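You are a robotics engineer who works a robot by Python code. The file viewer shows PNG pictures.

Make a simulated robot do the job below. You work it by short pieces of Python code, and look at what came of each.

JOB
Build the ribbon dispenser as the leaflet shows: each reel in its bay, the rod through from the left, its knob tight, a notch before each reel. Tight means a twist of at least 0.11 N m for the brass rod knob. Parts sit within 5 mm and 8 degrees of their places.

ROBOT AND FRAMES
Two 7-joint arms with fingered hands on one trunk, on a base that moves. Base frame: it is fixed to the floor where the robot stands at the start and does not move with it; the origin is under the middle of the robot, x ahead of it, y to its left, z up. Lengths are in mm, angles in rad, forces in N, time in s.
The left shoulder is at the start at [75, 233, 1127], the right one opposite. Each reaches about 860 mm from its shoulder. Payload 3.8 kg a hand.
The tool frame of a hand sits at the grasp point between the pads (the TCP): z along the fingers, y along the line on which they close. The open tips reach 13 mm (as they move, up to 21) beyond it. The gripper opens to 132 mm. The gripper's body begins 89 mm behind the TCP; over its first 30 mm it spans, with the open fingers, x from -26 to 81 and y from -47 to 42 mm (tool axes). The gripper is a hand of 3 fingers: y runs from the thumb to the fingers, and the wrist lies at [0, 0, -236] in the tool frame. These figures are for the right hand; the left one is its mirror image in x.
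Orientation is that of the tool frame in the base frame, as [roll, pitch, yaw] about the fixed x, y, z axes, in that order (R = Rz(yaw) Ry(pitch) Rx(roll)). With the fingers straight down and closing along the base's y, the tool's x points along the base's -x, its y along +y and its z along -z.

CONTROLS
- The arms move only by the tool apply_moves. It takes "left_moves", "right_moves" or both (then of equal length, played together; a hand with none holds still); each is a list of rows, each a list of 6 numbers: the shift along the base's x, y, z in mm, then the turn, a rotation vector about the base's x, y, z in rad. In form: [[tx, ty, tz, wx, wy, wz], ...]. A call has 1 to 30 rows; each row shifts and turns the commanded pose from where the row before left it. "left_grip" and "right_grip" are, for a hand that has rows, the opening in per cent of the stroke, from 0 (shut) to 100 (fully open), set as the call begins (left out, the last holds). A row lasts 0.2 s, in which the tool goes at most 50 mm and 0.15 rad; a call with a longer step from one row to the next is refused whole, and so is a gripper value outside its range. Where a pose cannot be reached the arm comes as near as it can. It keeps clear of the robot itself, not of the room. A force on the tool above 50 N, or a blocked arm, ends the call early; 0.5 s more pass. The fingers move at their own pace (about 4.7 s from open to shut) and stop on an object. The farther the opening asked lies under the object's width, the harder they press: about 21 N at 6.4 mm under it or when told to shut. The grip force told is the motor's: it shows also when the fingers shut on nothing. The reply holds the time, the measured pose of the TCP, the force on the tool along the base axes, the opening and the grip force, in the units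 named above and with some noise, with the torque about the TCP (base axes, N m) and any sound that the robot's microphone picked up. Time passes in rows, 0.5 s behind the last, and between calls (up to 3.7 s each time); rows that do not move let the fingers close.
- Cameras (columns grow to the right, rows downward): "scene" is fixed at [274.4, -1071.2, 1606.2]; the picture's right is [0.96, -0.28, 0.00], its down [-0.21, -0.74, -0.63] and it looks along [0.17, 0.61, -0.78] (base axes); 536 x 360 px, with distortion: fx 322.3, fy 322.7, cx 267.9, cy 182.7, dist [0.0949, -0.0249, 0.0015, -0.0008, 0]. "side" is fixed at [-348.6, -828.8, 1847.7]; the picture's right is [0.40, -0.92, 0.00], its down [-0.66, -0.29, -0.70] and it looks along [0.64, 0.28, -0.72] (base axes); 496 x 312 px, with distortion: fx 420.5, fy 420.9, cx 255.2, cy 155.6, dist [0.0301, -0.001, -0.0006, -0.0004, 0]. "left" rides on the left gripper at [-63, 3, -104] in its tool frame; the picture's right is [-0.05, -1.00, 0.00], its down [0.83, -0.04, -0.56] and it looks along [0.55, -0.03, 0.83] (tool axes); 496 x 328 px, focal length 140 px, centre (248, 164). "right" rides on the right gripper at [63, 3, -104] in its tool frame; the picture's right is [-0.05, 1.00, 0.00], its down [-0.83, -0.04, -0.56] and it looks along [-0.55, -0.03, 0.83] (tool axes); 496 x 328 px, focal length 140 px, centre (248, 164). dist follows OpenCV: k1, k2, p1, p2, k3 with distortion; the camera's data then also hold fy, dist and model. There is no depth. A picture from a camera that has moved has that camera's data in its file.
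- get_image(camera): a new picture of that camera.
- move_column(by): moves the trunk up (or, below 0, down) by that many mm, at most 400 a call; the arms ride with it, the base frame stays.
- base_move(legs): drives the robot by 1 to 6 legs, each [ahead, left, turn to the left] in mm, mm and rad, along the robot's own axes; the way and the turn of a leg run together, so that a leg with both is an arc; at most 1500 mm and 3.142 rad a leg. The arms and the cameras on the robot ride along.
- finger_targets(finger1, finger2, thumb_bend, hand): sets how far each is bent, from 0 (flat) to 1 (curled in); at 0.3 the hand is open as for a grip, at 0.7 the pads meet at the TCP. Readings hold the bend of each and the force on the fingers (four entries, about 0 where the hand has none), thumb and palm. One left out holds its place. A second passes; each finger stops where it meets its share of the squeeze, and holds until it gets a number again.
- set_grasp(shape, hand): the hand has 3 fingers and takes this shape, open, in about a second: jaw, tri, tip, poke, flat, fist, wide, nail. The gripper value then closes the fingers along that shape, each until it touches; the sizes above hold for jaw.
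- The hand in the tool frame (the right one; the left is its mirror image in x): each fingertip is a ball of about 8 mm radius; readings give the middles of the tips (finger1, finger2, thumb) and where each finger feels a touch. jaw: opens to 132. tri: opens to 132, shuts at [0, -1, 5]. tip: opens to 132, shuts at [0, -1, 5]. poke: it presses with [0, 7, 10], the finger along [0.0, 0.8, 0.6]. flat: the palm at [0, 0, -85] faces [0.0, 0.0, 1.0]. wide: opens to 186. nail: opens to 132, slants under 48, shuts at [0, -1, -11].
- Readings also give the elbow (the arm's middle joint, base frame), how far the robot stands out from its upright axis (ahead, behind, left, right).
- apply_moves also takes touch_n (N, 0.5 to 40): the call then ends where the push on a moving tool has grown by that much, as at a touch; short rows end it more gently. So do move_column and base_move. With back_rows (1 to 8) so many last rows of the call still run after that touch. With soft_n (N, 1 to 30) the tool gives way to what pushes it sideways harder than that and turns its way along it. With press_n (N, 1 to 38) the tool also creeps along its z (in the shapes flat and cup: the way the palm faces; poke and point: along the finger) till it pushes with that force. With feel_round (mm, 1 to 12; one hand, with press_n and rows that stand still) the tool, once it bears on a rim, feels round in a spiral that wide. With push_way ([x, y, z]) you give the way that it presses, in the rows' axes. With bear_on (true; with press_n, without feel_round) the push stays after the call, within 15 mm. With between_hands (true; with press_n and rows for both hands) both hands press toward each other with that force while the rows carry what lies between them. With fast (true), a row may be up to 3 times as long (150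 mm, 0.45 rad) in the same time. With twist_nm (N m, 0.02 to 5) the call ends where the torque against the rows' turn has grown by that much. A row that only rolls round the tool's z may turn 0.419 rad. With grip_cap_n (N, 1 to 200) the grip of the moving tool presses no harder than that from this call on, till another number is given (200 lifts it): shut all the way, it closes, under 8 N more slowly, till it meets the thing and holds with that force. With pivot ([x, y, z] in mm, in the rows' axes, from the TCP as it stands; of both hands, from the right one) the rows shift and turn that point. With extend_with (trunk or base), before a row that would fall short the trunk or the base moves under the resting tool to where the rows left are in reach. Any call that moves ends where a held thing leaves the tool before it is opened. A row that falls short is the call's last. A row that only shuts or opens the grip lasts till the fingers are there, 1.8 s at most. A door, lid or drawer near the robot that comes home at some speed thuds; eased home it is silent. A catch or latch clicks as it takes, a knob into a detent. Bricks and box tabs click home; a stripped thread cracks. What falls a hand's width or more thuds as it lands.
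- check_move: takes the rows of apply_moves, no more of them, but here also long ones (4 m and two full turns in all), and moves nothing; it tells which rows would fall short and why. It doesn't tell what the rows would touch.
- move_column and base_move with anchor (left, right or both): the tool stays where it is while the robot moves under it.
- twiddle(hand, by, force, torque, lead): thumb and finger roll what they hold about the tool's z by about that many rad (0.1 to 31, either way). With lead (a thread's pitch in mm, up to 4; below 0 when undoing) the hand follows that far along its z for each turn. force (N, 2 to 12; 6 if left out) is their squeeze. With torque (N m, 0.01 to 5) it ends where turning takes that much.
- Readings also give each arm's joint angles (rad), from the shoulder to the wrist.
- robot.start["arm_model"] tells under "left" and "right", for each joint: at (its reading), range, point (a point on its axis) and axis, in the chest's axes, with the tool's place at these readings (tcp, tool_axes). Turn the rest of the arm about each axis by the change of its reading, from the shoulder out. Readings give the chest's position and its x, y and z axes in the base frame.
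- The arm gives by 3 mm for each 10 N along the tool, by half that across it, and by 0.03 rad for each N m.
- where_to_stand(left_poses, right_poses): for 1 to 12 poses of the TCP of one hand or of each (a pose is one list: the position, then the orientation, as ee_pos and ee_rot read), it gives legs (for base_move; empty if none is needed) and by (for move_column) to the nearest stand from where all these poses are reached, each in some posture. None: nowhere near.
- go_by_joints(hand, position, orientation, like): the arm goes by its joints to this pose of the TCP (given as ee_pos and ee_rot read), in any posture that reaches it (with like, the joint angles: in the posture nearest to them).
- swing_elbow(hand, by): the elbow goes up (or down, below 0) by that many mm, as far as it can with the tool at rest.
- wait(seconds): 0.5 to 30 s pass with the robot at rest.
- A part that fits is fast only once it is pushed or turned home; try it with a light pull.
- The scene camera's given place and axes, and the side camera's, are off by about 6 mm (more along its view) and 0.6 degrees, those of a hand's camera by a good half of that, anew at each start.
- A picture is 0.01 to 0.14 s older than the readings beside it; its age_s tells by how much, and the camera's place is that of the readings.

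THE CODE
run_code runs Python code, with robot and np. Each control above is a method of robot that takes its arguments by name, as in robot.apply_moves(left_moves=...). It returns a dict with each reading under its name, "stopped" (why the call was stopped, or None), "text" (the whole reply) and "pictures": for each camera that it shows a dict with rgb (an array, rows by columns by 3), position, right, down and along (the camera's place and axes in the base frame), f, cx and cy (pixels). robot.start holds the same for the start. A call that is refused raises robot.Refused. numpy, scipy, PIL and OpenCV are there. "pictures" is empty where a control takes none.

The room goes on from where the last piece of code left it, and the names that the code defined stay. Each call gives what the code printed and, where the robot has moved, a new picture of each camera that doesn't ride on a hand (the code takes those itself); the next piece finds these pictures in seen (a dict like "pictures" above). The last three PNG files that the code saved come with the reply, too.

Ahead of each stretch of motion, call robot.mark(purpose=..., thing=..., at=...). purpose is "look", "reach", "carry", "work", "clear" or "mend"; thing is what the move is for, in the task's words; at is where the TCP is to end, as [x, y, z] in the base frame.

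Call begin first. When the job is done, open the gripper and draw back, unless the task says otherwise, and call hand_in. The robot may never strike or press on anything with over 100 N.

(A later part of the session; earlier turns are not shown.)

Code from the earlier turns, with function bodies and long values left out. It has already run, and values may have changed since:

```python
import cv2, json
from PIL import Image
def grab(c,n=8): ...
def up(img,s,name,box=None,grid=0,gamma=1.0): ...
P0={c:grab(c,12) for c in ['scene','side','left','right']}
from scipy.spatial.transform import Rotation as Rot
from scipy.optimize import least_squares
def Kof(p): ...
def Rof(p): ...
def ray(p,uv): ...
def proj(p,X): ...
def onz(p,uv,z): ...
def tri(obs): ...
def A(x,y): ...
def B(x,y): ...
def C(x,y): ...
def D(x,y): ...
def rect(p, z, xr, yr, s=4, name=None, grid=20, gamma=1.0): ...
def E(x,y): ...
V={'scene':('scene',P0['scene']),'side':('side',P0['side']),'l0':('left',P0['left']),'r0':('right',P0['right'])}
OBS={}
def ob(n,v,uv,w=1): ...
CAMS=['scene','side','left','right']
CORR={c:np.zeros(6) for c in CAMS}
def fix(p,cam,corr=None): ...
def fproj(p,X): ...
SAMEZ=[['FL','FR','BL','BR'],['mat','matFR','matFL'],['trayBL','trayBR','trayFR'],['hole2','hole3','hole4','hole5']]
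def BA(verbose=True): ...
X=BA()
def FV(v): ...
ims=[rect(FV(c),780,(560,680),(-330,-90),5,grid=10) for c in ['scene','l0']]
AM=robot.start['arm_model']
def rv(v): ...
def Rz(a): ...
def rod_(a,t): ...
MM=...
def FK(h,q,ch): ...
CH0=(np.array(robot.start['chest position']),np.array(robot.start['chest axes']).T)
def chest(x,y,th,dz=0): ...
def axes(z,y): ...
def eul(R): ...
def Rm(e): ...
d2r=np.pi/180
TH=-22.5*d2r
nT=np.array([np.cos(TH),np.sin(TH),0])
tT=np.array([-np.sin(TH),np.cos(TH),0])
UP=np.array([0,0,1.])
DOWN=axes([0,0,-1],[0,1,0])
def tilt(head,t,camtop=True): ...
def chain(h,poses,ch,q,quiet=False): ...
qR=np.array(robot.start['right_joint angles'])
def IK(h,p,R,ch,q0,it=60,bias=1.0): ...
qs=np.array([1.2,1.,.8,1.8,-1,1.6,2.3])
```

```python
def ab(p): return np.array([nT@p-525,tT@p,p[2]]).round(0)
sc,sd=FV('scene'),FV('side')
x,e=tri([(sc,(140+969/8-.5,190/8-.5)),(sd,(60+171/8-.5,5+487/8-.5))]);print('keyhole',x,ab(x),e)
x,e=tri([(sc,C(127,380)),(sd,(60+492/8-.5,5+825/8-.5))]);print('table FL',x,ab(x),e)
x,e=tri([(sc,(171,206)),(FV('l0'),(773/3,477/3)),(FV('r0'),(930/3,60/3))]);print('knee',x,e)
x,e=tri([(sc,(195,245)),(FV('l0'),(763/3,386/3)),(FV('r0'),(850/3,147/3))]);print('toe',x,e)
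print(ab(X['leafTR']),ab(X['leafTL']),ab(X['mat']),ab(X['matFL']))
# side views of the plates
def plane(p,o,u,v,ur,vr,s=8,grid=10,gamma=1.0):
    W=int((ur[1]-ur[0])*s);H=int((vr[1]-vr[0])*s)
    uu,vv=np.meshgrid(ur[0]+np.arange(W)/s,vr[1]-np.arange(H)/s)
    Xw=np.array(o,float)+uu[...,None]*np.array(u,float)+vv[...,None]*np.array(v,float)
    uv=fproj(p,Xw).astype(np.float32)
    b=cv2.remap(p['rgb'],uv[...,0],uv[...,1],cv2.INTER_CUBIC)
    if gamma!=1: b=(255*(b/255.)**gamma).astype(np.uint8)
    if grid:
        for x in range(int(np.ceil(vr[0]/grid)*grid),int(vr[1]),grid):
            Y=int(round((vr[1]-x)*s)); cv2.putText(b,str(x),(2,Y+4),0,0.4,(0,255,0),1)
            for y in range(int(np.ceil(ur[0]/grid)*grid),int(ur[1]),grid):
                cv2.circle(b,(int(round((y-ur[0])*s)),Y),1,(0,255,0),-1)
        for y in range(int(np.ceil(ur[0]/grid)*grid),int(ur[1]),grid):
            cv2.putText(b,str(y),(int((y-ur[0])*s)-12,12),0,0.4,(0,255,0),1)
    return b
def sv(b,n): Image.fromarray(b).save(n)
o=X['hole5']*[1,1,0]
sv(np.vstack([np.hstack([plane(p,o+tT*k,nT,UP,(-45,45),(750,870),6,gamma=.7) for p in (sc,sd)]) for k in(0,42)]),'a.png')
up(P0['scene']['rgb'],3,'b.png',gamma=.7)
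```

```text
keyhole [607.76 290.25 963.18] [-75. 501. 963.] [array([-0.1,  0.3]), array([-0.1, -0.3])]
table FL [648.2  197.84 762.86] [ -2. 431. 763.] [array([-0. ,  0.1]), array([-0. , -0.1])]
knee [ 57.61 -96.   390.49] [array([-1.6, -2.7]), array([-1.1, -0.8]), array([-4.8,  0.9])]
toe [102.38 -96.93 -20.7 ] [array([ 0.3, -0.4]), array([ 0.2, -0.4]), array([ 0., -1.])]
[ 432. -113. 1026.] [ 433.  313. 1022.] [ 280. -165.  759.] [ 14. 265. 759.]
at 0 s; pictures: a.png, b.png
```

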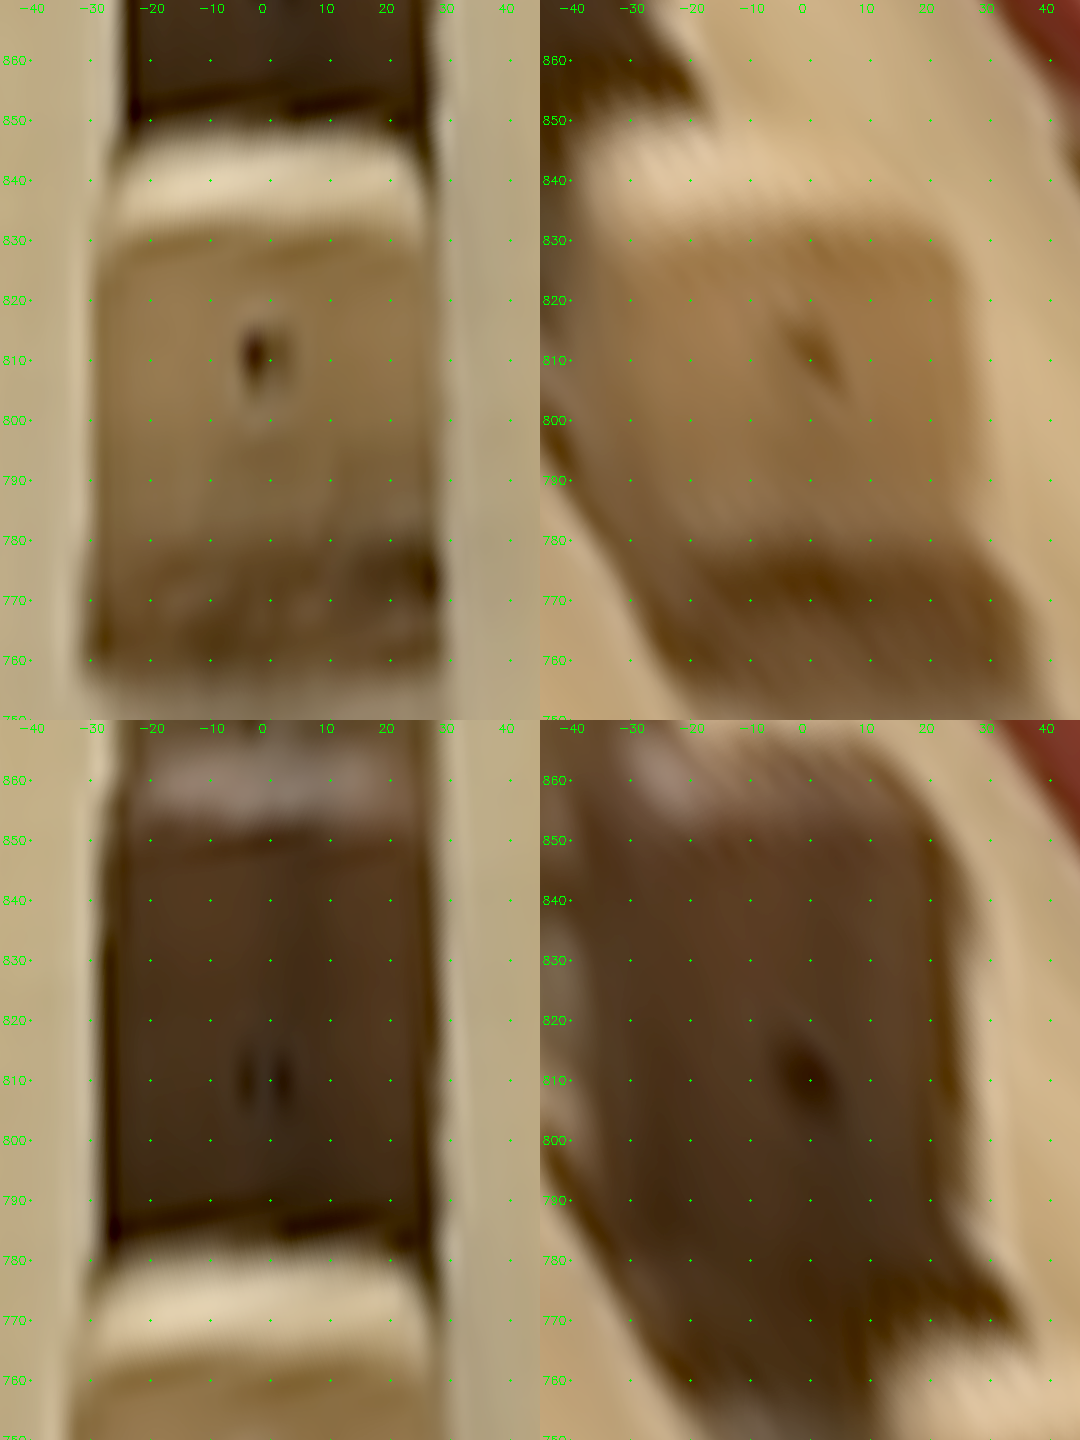

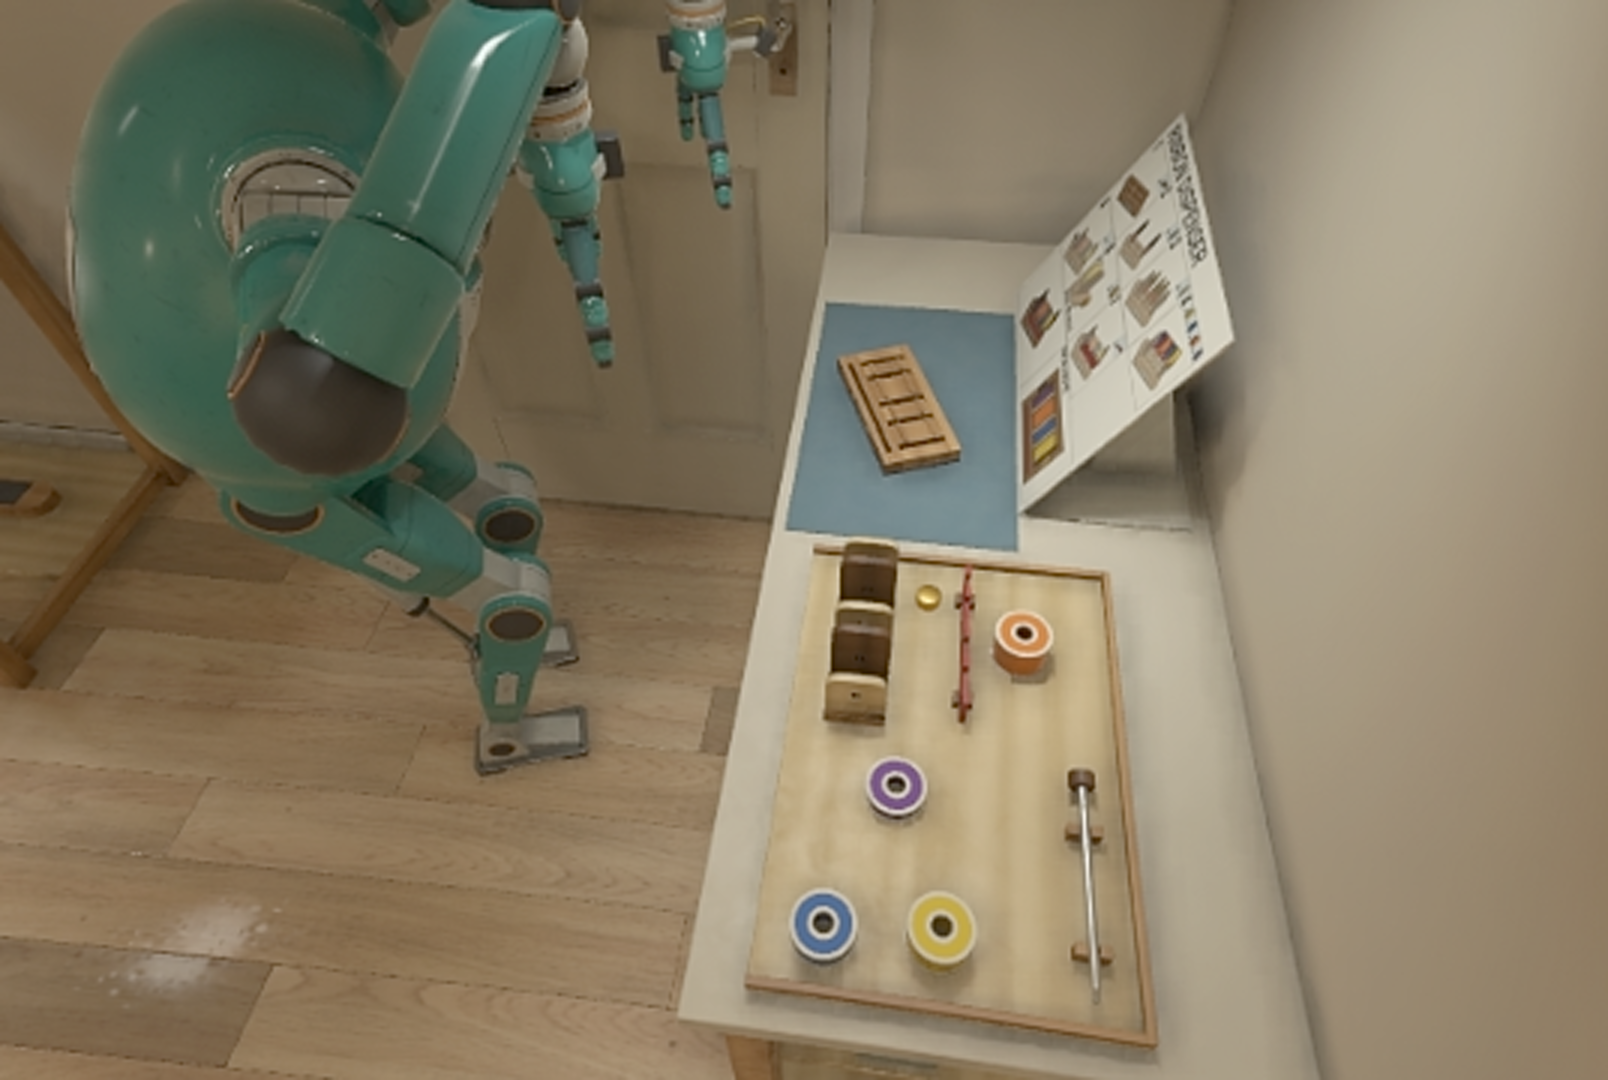

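```python
from scipy.interpolate import PchipInterpolator
S=dict(robot.start); LOG=[]
def upd(r,show=True,hands=('right',)):
    S.update({k:v for k,v in r.items() if k!='pictures'}); LOG.append(r['text'])
    if show:
        known=set(robot.start.keys())
        print('t',r.get('time'),'stopped:',r['stopped'],{k:v for k,v in r.items() if k not in known})
        for h in hands:
            print(' ',h,S[h+'_ee_pos'],S[h+'_ee_rot'],'F',S[h+'_wrist_force'],'T',S[h+'_wrist_torque'],'w',S[h+'_width'],'g',S[h+'_grasp_force'],'\n   ff',S[h+'_finger forces'],'tips',S[h+'_fingertips'],'q',S[h+'_joint angles'],'elb',S[h+'_elbow'])
    return r
def pose(h='right'): return np.array(S[h+'_ee_pos'],float),Rm(S[h+'_ee_rot'])
def path(h,wps,n=None,vmax=42,wmax=.13,start=None):
    p0,R0=pose(h) if start is None else start
    Ps=[p0]+[np.array(w[0],float) for w in wps];Rs=[R0]
    for w in wps: Rs.append(Rs[-1] if w[1] is None else w[1])
    Ws=[Rot.from_matrix(Rs[i+1]@Rs[i].T).as_rotvec() for i in range(len(wps))]
    L=[max(np.linalg.norm(Ps[i+1]-Ps[i])/vmax,np.linalg.norm(Ws[i])/wmax,1e-3) for i in range(len(wps))]
    T=np.r_[0,np.cumsum(L)];f=PchipInterpolator(T,np.array(Ps))
    N=n or max(1,int(np.ceil(T[-1]+(1.5 if T[-1]>.3 else 0))))
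    while True:
        v=np.minimum(1,np.minimum(np.arange(N)+.7,N-np.arange(N)-.3)/2.2);s=np.r_[0,np.cumsum(v)]/v.sum()*T[-1]
        pp=f(s);RR=[]
        for u in s:
            i=min(np.searchsorted(T,u,side='right')-1,len(L)-1);RR.append(rv(Ws[i]*(u-T[i])/L[i])@Rs[i])
        rows=np.array([np.r_[pp[i+1]-pp[i],Rot.from_matrix(RR[i+1]@RR[i].T).as_rotvec()] for i in range(N)])
        if np.linalg.norm(rows[:,:3],axis=1).max()<49.5 and np.linalg.norm(rows[:,3:],axis=1).max()<.148: break
        N+=1
    return rows.tolist()
def go(h,wps,grip=None,n=None,vmax=42,wmax=.13,show=True,hold=0,**kw):
    rows=path(h,wps,n,vmax,wmax)+[[0]*6]*hold
    for i in range(0,len(rows),30):
        a={h+'_moves':rows[i:i+30]}
        if grip is not None and i==0: a[h+'_grip']=grip
        r=upd(robot.apply_moves(**a,**kw),show,(h,))
        if r['stopped']: break
    return r
def chk(h,wps,start=None):
    p,R=pose(h) if start is None else start;rows=[]
    for w in wps:
        R2=R if w[1] is None else w[1];rows.append(np.r_[np.array(w[0])-p,Rot.from_matrix(R2@R.T).as_rotvec()].tolist());p,R=np.array(w[0],float),R2
    print(robot.check_move(**{h+'_moves':rows})['text'])
robot.mark(purpose='reach',thing='dark end plate on the tray',at=[488,-500,900])
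r=upd(robot.base_move(legs=[[186,-159,-0.3]]),hands=('left','right'))
print(r['text'])
```

```text
t 2.4 stopped: None {}
  left [572.9, -331.9, 1023.6] [3.141, 0.001, 2.843] F [-0.2, -0.8, -0.1] T [0.01, 0.0, 0.03] w 131.8 g 0.0 
   ff [0.0, 0.0, 0.0, 0.0, 0.0, 0.1] tips [[-12.0, 74.1, 5.4], [12.1, 74.3, 5.6], [-0.6, -74.4, 3.3]] q [2.183, 0.691, -1.255, 1.658, -1.269, 1.669, -0.098] elb [603.4, -38.9, 1220.5]
  right [321.1, -592.5, 1099.8] [-3.139, 0.0, 2.842] F [-0.7, 0.0, -0.1] T [0.0, 0.01, 0.01] w 132.2 g 0.0 
   ff [0.1, 0.0, 0.0, 0.0, 0.0, 0.0] tips [[12.2, 74.2, 5.4], [-12.3, 74.2, 4.8], [0.5, -76.2, 3.8]] q [0.182, 1.829, 0.974, 2.187, -0.89, 1.99, 2.539] elb [101.4, -739.3, 1196.9]
time: 2.4
left_ee_pos: [572.9, -331.9, 1023.6]
left_ee_rot: [3.141, 0.001, 2.843]
left_wrist_force: [-0.2, -0.8, -0.1]
left_wrist_torque: [0.01, 0.0, 0.03]
left_width: 131.8
left_grasp_force: 0.0
left_shape: jaw
left_bend: [0.3, 0.3, 0.3]
left_finger forces: [0.0, 0.0, 0.0, 0.0, 0.0, 0.1]
left_fingertips: [[-12.0, 74.1, 5.4], [12.1, 74.3, 5.6], [-0.6, -74.4, 3.3]]
left_joint angles: [2.183, 0.691, -1.255, 1.658, -1.269, 1.669, -0.098]
left_elbow: [603.4, -38.9, 1220.5]
right_ee_pos: [321.1, -592.5, 1099.8]
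right_ee_rot: [-3.139, 0.0, 2.842]
right_wrist_force: [-0.7, 0.0, -0.1]
right_wrist_torque: [0.0, 0.01, 0.01]
right_width: 132.2
right_grasp_force: 0.0
right_shape: jaw
right_bend: [0.3, 0.3, 0.3]
right_finger forces: [0.1, 0.0, 0.0, 0.0, 0.0, 0.0]
right_fingertips: [[12.2, 74.2, 5.4], [-12.3, 74.2, 4.8], [0.5, -76.2, 3.8]]
right_joint angles: [0.182, 1.829, 0.974, 2.187, -0.89, 1.99, 2.539]
right_elbow: [101.4, -739.3, 1196.9]
trunk travel left (down, up): [-410.0, 71.0]
robot x, y, heading: [163.3, -183.5, -0.301]
stands out: [527.0, 280.0, 327.0, 619.0]
chest position: [188.0, -193.3, 1111.5]
chest axes: [[0.884, -0.2711, -0.3809], [0.2933, 0.956, 0.0004], [0.3641, -0.1121, 0.9246]]
at 2 s; pictures: scene, side
```

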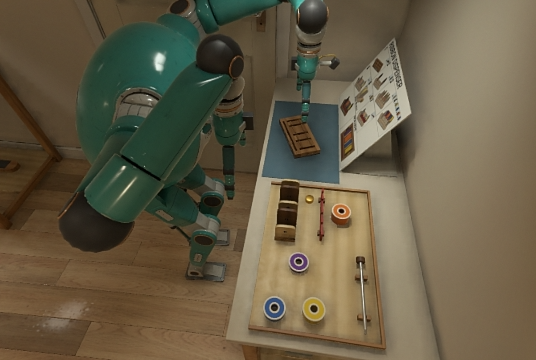

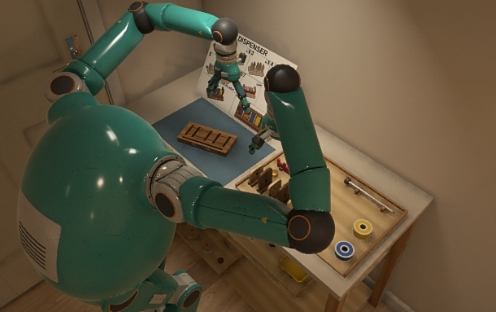

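```python
def grab(c,n=4):
    ps=[robot.get_image(camera=c)['pictures'][c] for i in range(n)]
    p=dict(ps[-1]); p['rgb']=np.mean([q['rgb'] for q in ps],0).round().astype(np.uint8)
    for k in('position','right','down','along'): p[k]=np.mean([q[k] for q in ps],0)
    p['sd']=np.std([q['position'] for q in ps],0)
    return p
def snap(name,c,n=4):
    V[name]=(c,grab(c,n)); return FV(name)
l1=snap('l1','left',6);r1=snap('r1','right',6);s1=snap('side1','side',8)
print(l1['position'],l1['sd'],r1['position'])
up(l1['rgb'],3,'a.png',grid=20);up(r1['rgb'],3,'b.png',grid=20);up(s1['rgb'],10,'c.png',(150,90,290,190),10)
chk('left',[([760,20,960],tilt(-100,15))])
chk('right',[([470,-493,900],Rz(TH)@DOWN),([488,-500,840],None),([488,-500,930],None),([627,-129,930],DOWN),([627,-129,845],DOWN)])
```

```text
[ 635.22 -349.91 1127.78] [0. 0. 0.] [ 266.15 -571.28 1200.24]
every row is in reach
left fingertips at the last pose, as now bent (base frame): [[689.0, 43.0, 952.0], [685.0, 20.0, 959.0], [834.0, 6.0, 957.0]]
right hand would fall short: row 4, 5 (row 4: joint 2 at its end (1 is at the shoulder); short by 348.0 mm and 0.349 rad; the last pose is in reach with the trunk moved by 50.0 mm; with extend_with the robot looks for a place from which the rows are in reach)
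right fingertips at the last pose, as now bent (base frame): [[616.0, -55.0, 840.0], [640.0, -55.0, 841.0], [628.0, -204.0, 841.0]]
at 2 s; pictures: scene, side, a.png, b.png, c.png
```

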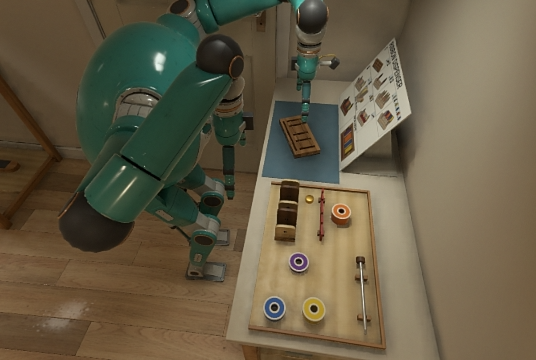

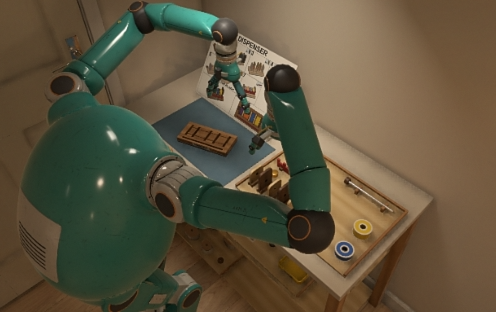

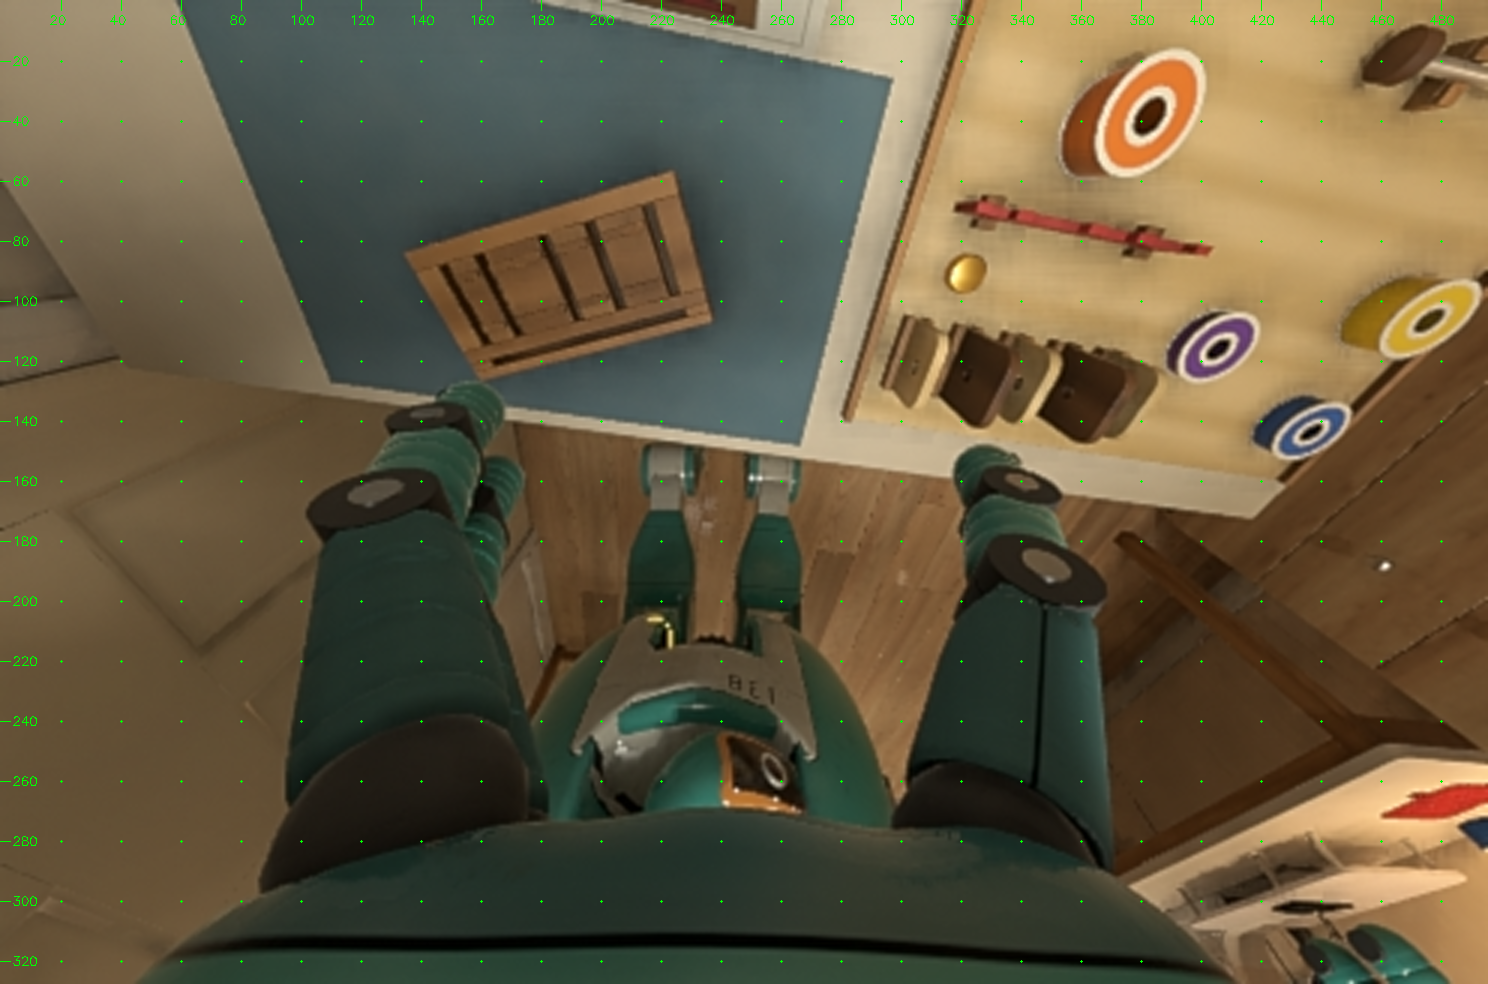

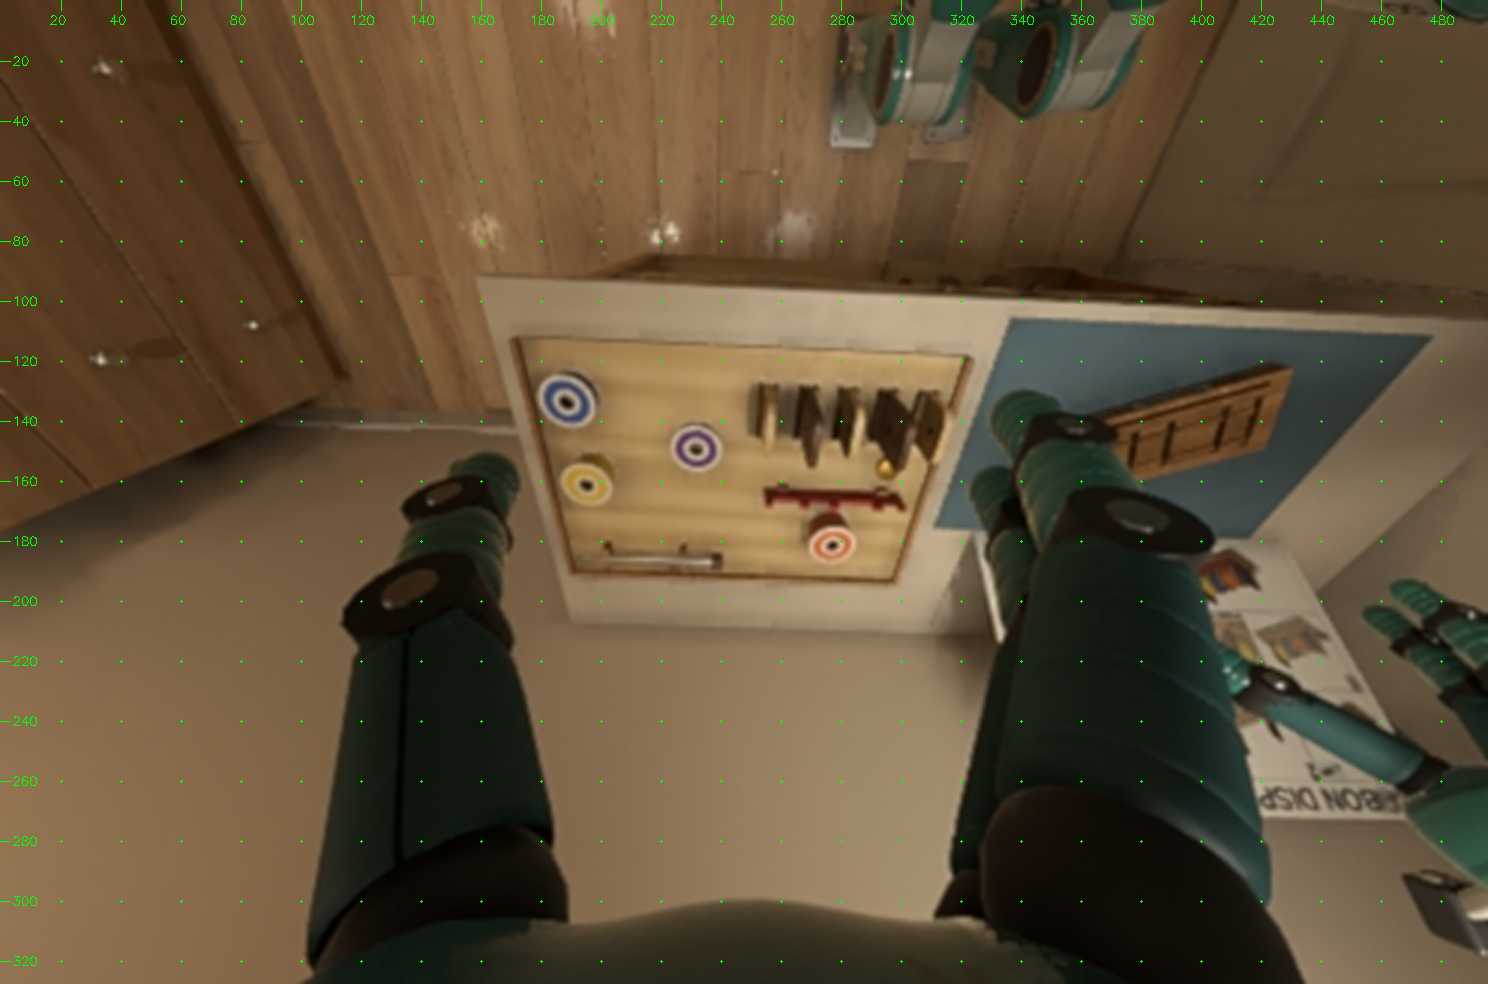

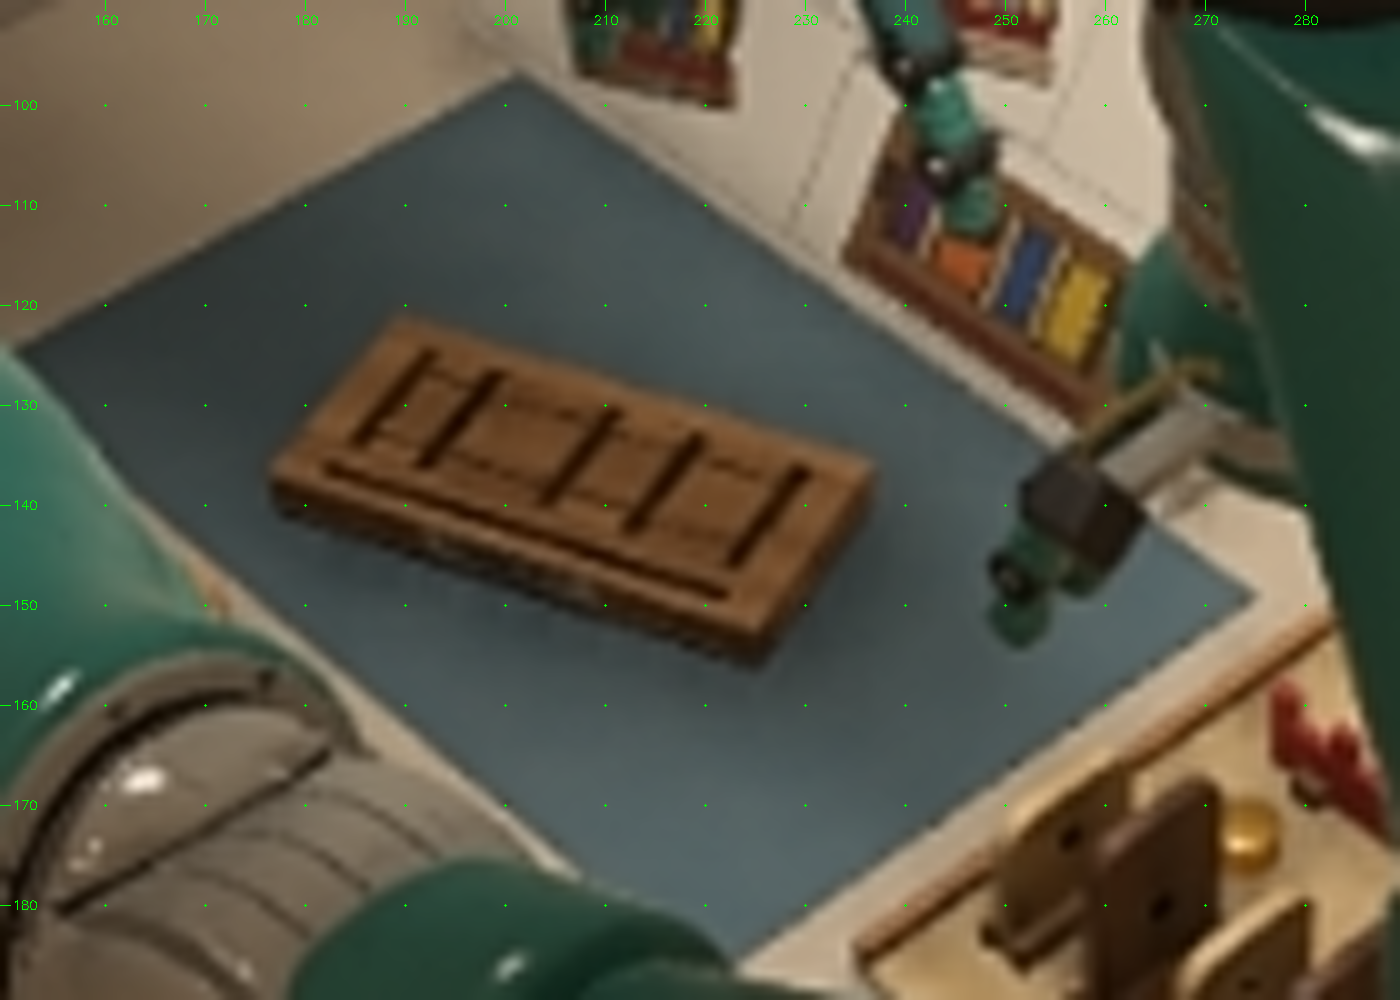

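```python
for i in range(3):
  for c in('left','right'):
    r=robot.get_image(camera=c);p=r['pictures'][c];print(r['taken'],r['text'][:200],p['position'],p['along'])
    q=V['l1' if c=='left' else 'r1'][1]
    g=lambda a:cv2.cvtColor(a[40:140,120:330],cv2.COLOR_RGB2GRAY).astype(np.float32)
    print(cv2.phaseCorrelate(g(p['rgb']),g(q['rgb'])))
for h,v,off in(('left','l1',[-63,3,-104]),('right','r1',[63,3,-104])):
    p,R=pose(h);print(h,R.T@(V[v][1]['position']-p), R.T@Rof(V[v][1]))
for h,v in(('left','l0'),('right','r0')):
    p,R=np.array(robot.start[h+'_ee_pos']),Rm(robot.start[h+'_ee_rot']);print(h,R.T@(V[v][1]['position']-p))
ch=(np.array(S['chest position']),np.array(S['chest axes']).T)
for h in('left','right'): print(FK(h,S[h+'_joint angles'],ch)[0]-pose(h)[0],FK(h,robot.start[h+'_joint angles'],CH0)[0]-robot.start[h+'_ee_pos'])
def marks(p,names,s=14,w=9):
    tiles=[]
    for n in names:
        uv=fproj(p,X[n]);x0,y0=int(round(uv[0]))-w,int(round(uv[1]))-w
        im=cv2.copyMakeBorder(p['rgb'],50,50,50,50,0)[y0+50:y0+51+2*w,x0+50:x0+51+2*w]
        b=cv2.resize(im,None,fx=s,fy=s,interpolation=cv2.INTER_CUBIC)
        c=(int((uv[0]-x0+.5)*s),int((uv[1]-y0+.5)*s));cv2.drawMarker(b,c,(0,255,0),0,2*s,1);cv2.putText(b,'%s %.1f %.1f'%(n,*uv),(3,14),0,.45,(0,255,0),1);tiles.append(b)
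    while len(tiles)%5: tiles.append(tiles[0]*0)
    return np.vstack([np.hstack(tiles[i:i+5]) for i in range(0,len(tiles),5)])
sv(np.vstack([marks(l1,['FL','FR','BL','BR','mat','matFR','matFL','orange','purple','blue']),marks(r1,['FL','matFR','matFL','mat','tabFR','yellow','knob','orange','purple','blue'])]),'a.png')
```

```text
taken [ 634.5 -348.5 1127. ] [-0.54  0.13 -0.83]
((-0.012002594719263016, 0.011724887105216908), 1.0003866783336357)
 taken [ 264.4 -571.5 1203.3] [ 0.52 -0.19 -0.83]
((0.0036381628588344483, 0.008030037443553795), 0.9974600797229343)
 taken [ 634.5 -348.5 1127. ] [-0.54  0.13 -0.83]
((0.0046892282622224, -0.006187271327313226), 1.0012750155837447)
 taken [ 264.4 -571.5 1203.3] [ 0.52 -0.19 -0.83]
((-0.006621618989285594, -0.01780242755668837), 0.9998851587816521)
 taken [ 634.5 -348.5 1127. ] [-0.54  0.13 -0.83]
((-0.0023868314880104435, 0.004122841132158328), 1.0006646137767368)
 taken [ 264.4 -571.5 1203.3] [ 0.52 -0.19 -0.83]
((0.018315429533046768, 0.005942546409855254), 1.0016883988733645)
left [ -63.86    2.32 -103.33] [[-0.05  0.83  0.56]
 [-1.   -0.04 -0.03]
 [-0.   -0.56  0.83]]
right [  60.37    3.06 -103.51] [[-0.05 -0.83 -0.55]
 [ 1.   -0.04 -0.03]
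 [-0.   -0.56  0.83]]
left [ -62.2    3.  -101.8]
right [  62.9     3.53 -103.69]
[ 0.28 -0.43 -0.54] [-0.85  0.74 -1.45]
[ 0.99 -0.56 -0.55] [-0.96  1.75 -0.1 ]
at 2 s; pictures: a.png
```

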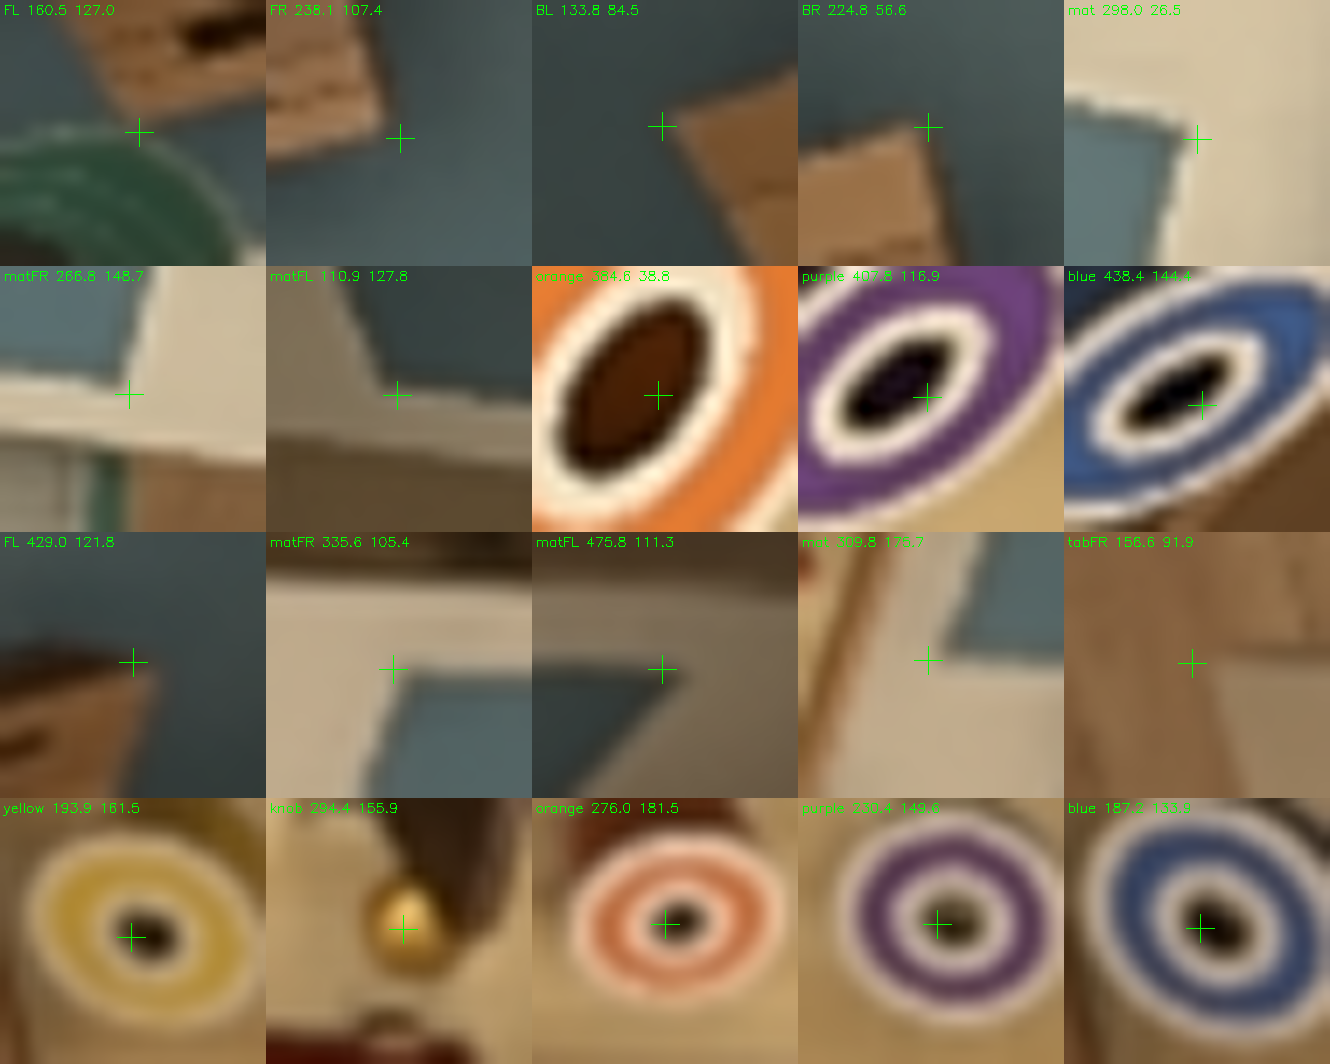

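```python
for n,uv in {'FL':(160.2,126.3),'FR':(237.1,106.9),'BL':(134.6,84.0),'BR':(224.0,56.2),'mat':(297.2,25.7),'matFR':(266.2,148.0),'matFL':(109.6,127.1),'orange':(382.8,38.3),'purple':(405.7,116.0),'blue':(436.6,143.5),'yellow':(476.3,106.4),'tabFR':(417.2,172.5)}.items(): ob(n,'l1',uv)
for n,uv in {'FL':(430.8,122.5),'matFR':(336.6,105.5),'matFL':(477.6,111.7),'mat':(311.0,175.3),'tabFR':(158.4,91.5),'yellow':(195.0,161.4),'orange':(277.0,181.4),'purple':(231.6,149.5),'blue':(188.3,133.4)}.items(): ob(n,'r1',uv)
def G(x,y): return (150+x/10-.5,90+y/10-.5)
for n,uv in {'FL':G(266,470),'BL':G(401,312),'FR':G(763,631),'BR':G(880,463)}.items(): ob(n,'side',uv)
def BA(verbose=True):
    names=[n for n in OBS if len(OBS[n])>1]
    hv=[v for v in V if V[v][0] in('left','right') and any(v in OBS[n] for n in names)]
    X0=[tri([(FV(v),uv) for v,(uv,w) in OBS[n].items()])[0] for n in names]
    sc_=np.array([1,1,1,500,500,500.])
    x0=np.concatenate([CORR[c]*sc_ for c in CAMS]+[np.zeros(6*len(hv))]+X0);k0=24+6*len(hv)
    def un(x):
        co={c:x[6*i:6*i+6]/sc_ for i,c in enumerate(CAMS)};dv=dict(zip(hv,x[24:k0].reshape(-1,6)/sc_))
        return co,dv,dict(zip(names,x[k0:].reshape(-1,3))),{v:fix(V[v][1],V[v][0],co[V[v][0]]+dv.get(v,0)) for v in hv+['scene','side']}
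    byv={v:[n for n in names if v in OBS[n]] for v in hv+['scene','side']}
    UV={v:np.array([OBS[n][v][0] for n in ns]) for v,ns in byv.items()}
    def f(x):
        co,dv,X,F=un(x);r=[]
        for v,ns in byv.items(): r.append(((fproj(F[v],np.array([X[n] for n in ns]))-UV[v])/.3).ravel())
        for c in CAMS: r.append(co[c]/((1 if c in('scene','side') else .55)*np.array([4,4,7,.007,.007,.007])))
        for v in hv: r.append(dv[v]/[1,1,1,.001,.001,.001])
        for g in SAMEZ:
            z=np.array([X[n][2] for n in g if n in X]); r.append((z-z.mean())/.3)
        r.append([(X['tabFR'][2]+2-X['mat'][2])/1.5])
        return np.concatenate(r)
    s=least_squares(f,x0,loss='soft_l1',f_scale=2); co,dv,X,F=un(s.x); CORR.update(co)
    if verbose:
        for c in CAMS: print(c,co[c][:3],np.degrees(co[c][3:]))
        for v in hv: print(v,dv[v][:3])
        for n in names: print(n,X[n].round(1),'maxres %.1f'%max(np.abs(fproj(F[v],X[n])-uv).max() for v,(uv,w) in OBS[n].items()))
    return X
X=BA()
robot.mark(purpose='clear',thing='left hand to wait beside the dispenser base',at=[790,0,970])
rows=path('left',[([790,0,970],tilt(-130,5))])
r=upd(robot.apply_moves(left_moves=rows,right_moves=[[0]*6]*len(rows),right_grip=27),hands=('left','right'))
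print(ab(np.array(S['left_elbow'])),S['chest position'],S['robot x, y, heading'])
CH=chest(161.5,-184,-.3)
qR=np.array(S['right_joint angles'])
tp=np.array([488,-500,900.])
for b in(.3,1):
    q1,e,er,ps=IK('right',tp,Rz(TH)@DOWN,CH,[1.2,1.2,-.7,2.2,-1.7,1.6,2.8],80,b);print(q1,e,er,ps[3])
for s in np.linspace(0,1,7):
    t,R,ps,_=FK('right',qR+(q1-qR)*s,CH);print(t,R[:,2],ps[3])
```

```text
scene [-2.68 -2.97  4.33] [ 0.25 -0.74 -0.34]
side [ 1.2  -1.05 -2.95] [ 0.09 -0.06 -0.13]
left [ 1.91 -0.19 -1.81] [ 0.08  0.2  -0.09]
right [0.02 0.44 5.76] [ 0.01 -0.09  0.02]
l0 [ 0.01 -0.57 -0.23]
r0 [ 0.79 -0.    0.54]
l1 [0.36 0.53 0.11]
r1 [-0.79  0.09 -0.21]
orange [ 623.7 -591.2  804.3] maxres 0.1
purple [ 454.1 -701.1  782.4] maxres 0.2
blue [ 355.8 -802.5  788. ] maxres 0.2
yellow [ 446.8 -833.   796.7] maxres 0.1
knob [ 558.1 -504.1  773.7] maxres 0.4
rodhead [ 616.9 -741.4  785.4] maxres 0.0
trayBL [ 753.2 -525.7  773.4] maxres 0.3
trayBR [ 578.3 -947.5  773.4] maxres 0.1
trayFR [ 284.6 -824.7  773.3] maxres 0.9
mat [ 681.3 -459.9  759.2] maxres 0.5
hole5 [ 441.  -618.5  809.8] maxres 0.3
hole4 [ 456.3 -579.4  809.8] maxres 0.1
hole3 [ 470.  -539.8  809.7] maxres 0.3
hole2 [ 488.6 -502.   809.7] maxres 0.1
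barL [ 601.4 -498.5  805.4] maxres 0.1
FL [ 574.4 -107.4  780.8] maxres 0.4
BL [ 670.1 -108.   780.9] maxres 0.6
BR [ 669.  -311.8  780.9] maxres 0.4
FR [ 572.3 -310.8  780.8] maxres 0.7
matFR [ 437.5 -358.6  759.3] maxres 0.4
matFL [601.2  38.4 759.3] maxres 0.4
leafTR [ 841.5 -469.2 1025.7] maxres 0.3
leafTL [1006.6  -75.1 1020.4] maxres 0.1
tabFR [ 226.4 -830.2  757.2] maxres 0.3
t 5.1 stopped: None {"left joints allow a turn about the tool's z of": [2.967, -2.967], "right joints allow a turn about the tool's z of": [0.349, -5.411]}
  left [789.6, 0.9, 969.5] [-3.141, -0.089, -2.271] F [1.0, 0.1, -0.4] T [-0.02, -0.01, 0.01] w 131.8 g 0.0 
   ff [0.0, 0.1, 0.0, 0.0, 0.0, 0.1] tips [[-12.0, 74.1, 5.4], [12.1, 74.3, 5.6], [-0.6, -74.4, 3.3]] q [1.88, 1.407, -1.351, 1.415, -1.281, 1.607, 0.04] elb [563.1, 196.8, 1187.0]
  right [321.0, -592.2, 1100.0] [-3.137, 0.0, 2.842] F [0.1, 0.4, 0.4] T [-0.05, -0.01, 0.02] w 35.2 g 0.0 
   ff [0.0, 0.1, 0.0, 0.0, 0.0, 0.0] tips [[11.7, 25.5, 5.3], [-12.1, 26.6, 4.9], [-0.1, -27.2, 3.7]] q [0.18, 1.829, 0.972, 2.189, -0.892, 1.988, 2.538] elb [101.4, -739.3, 1196.9]
[ -80.  397. 1187.] [187.1, -193.7, 1112.3] [163.5, -183.8, -0.301]
[ 1.71  1.35 -1.21  2.21 -1.48  1.5   2.92] 2.4116620165382783e-13 3.316500478478365e-16 [ 292.33 -725.54 1154.06]
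[ 1.44  1.26 -0.86  2.2  -1.55  1.7   2.93] 6.629024818318272e-13 3.0575909229952577e-16 [ 295.77 -725.8  1097.21]
[ 323.1  -591.8  1099.07] [-0. -0. -1.] [ 101.24 -737.41 1198.41]
[ 347.   -604.58 1064.63] [ 0.02  0.06 -1.  ] [ 108.04 -746.81 1165.55]
[ 375.73 -604.33 1027.15] [ 0.03  0.11 -0.99] [ 128.19 -753.49 1134.29]
[ 407.57 -590.04  989.99] [ 0.02  0.14 -0.99] [ 160.36 -755.8  1108.83]
[ 439.08 -563.91  955.82] [ 0.01  0.13 -0.99] [ 201.74 -752.43 1092.73]
[ 466.57 -531.32  925.82] [-0.    0.09 -1.  ] [ 248.38 -742.51 1088.49]
[ 488. -500.  900.] [-0. -0. -1.] [ 295.77 -725.8  1097.21]
at 5 s; pictures: scene, side
```

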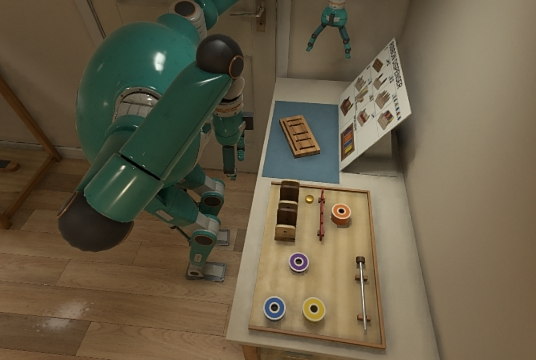

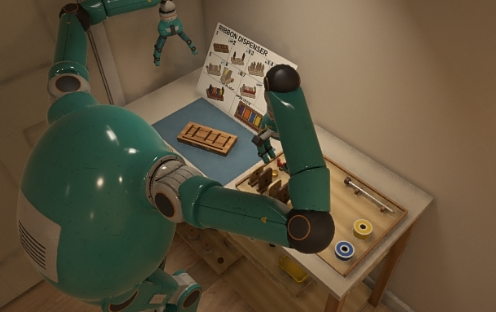

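```python
l2=snap('l2','left',8);r2=snap('r2','right',2);s2=snap('side2','side',6);sc2=snap('sc2','scene',6)
up(l2['rgb'],3,'a.png',grid=20)
lu=-tT; lv=np.array(nT*152+UP*266);lv/=np.linalg.norm(lv); lo=X['leafTR']
sv(np.hstack([plane(l2,lo,lu,lv,(-430,0),(-310,0),2.5,0,.8)]),'b.png')
a=up(r2['rgb'],2,'t.png');b=up(sc2['rgb'],8,'t.png',(295,0,365,82),gamma=.7)
sv(np.hstack([a,b]),'c.png')
import os;os.remove('t.png')
```

```text
at 5 s; pictures: a.png, b.png, c.png
```

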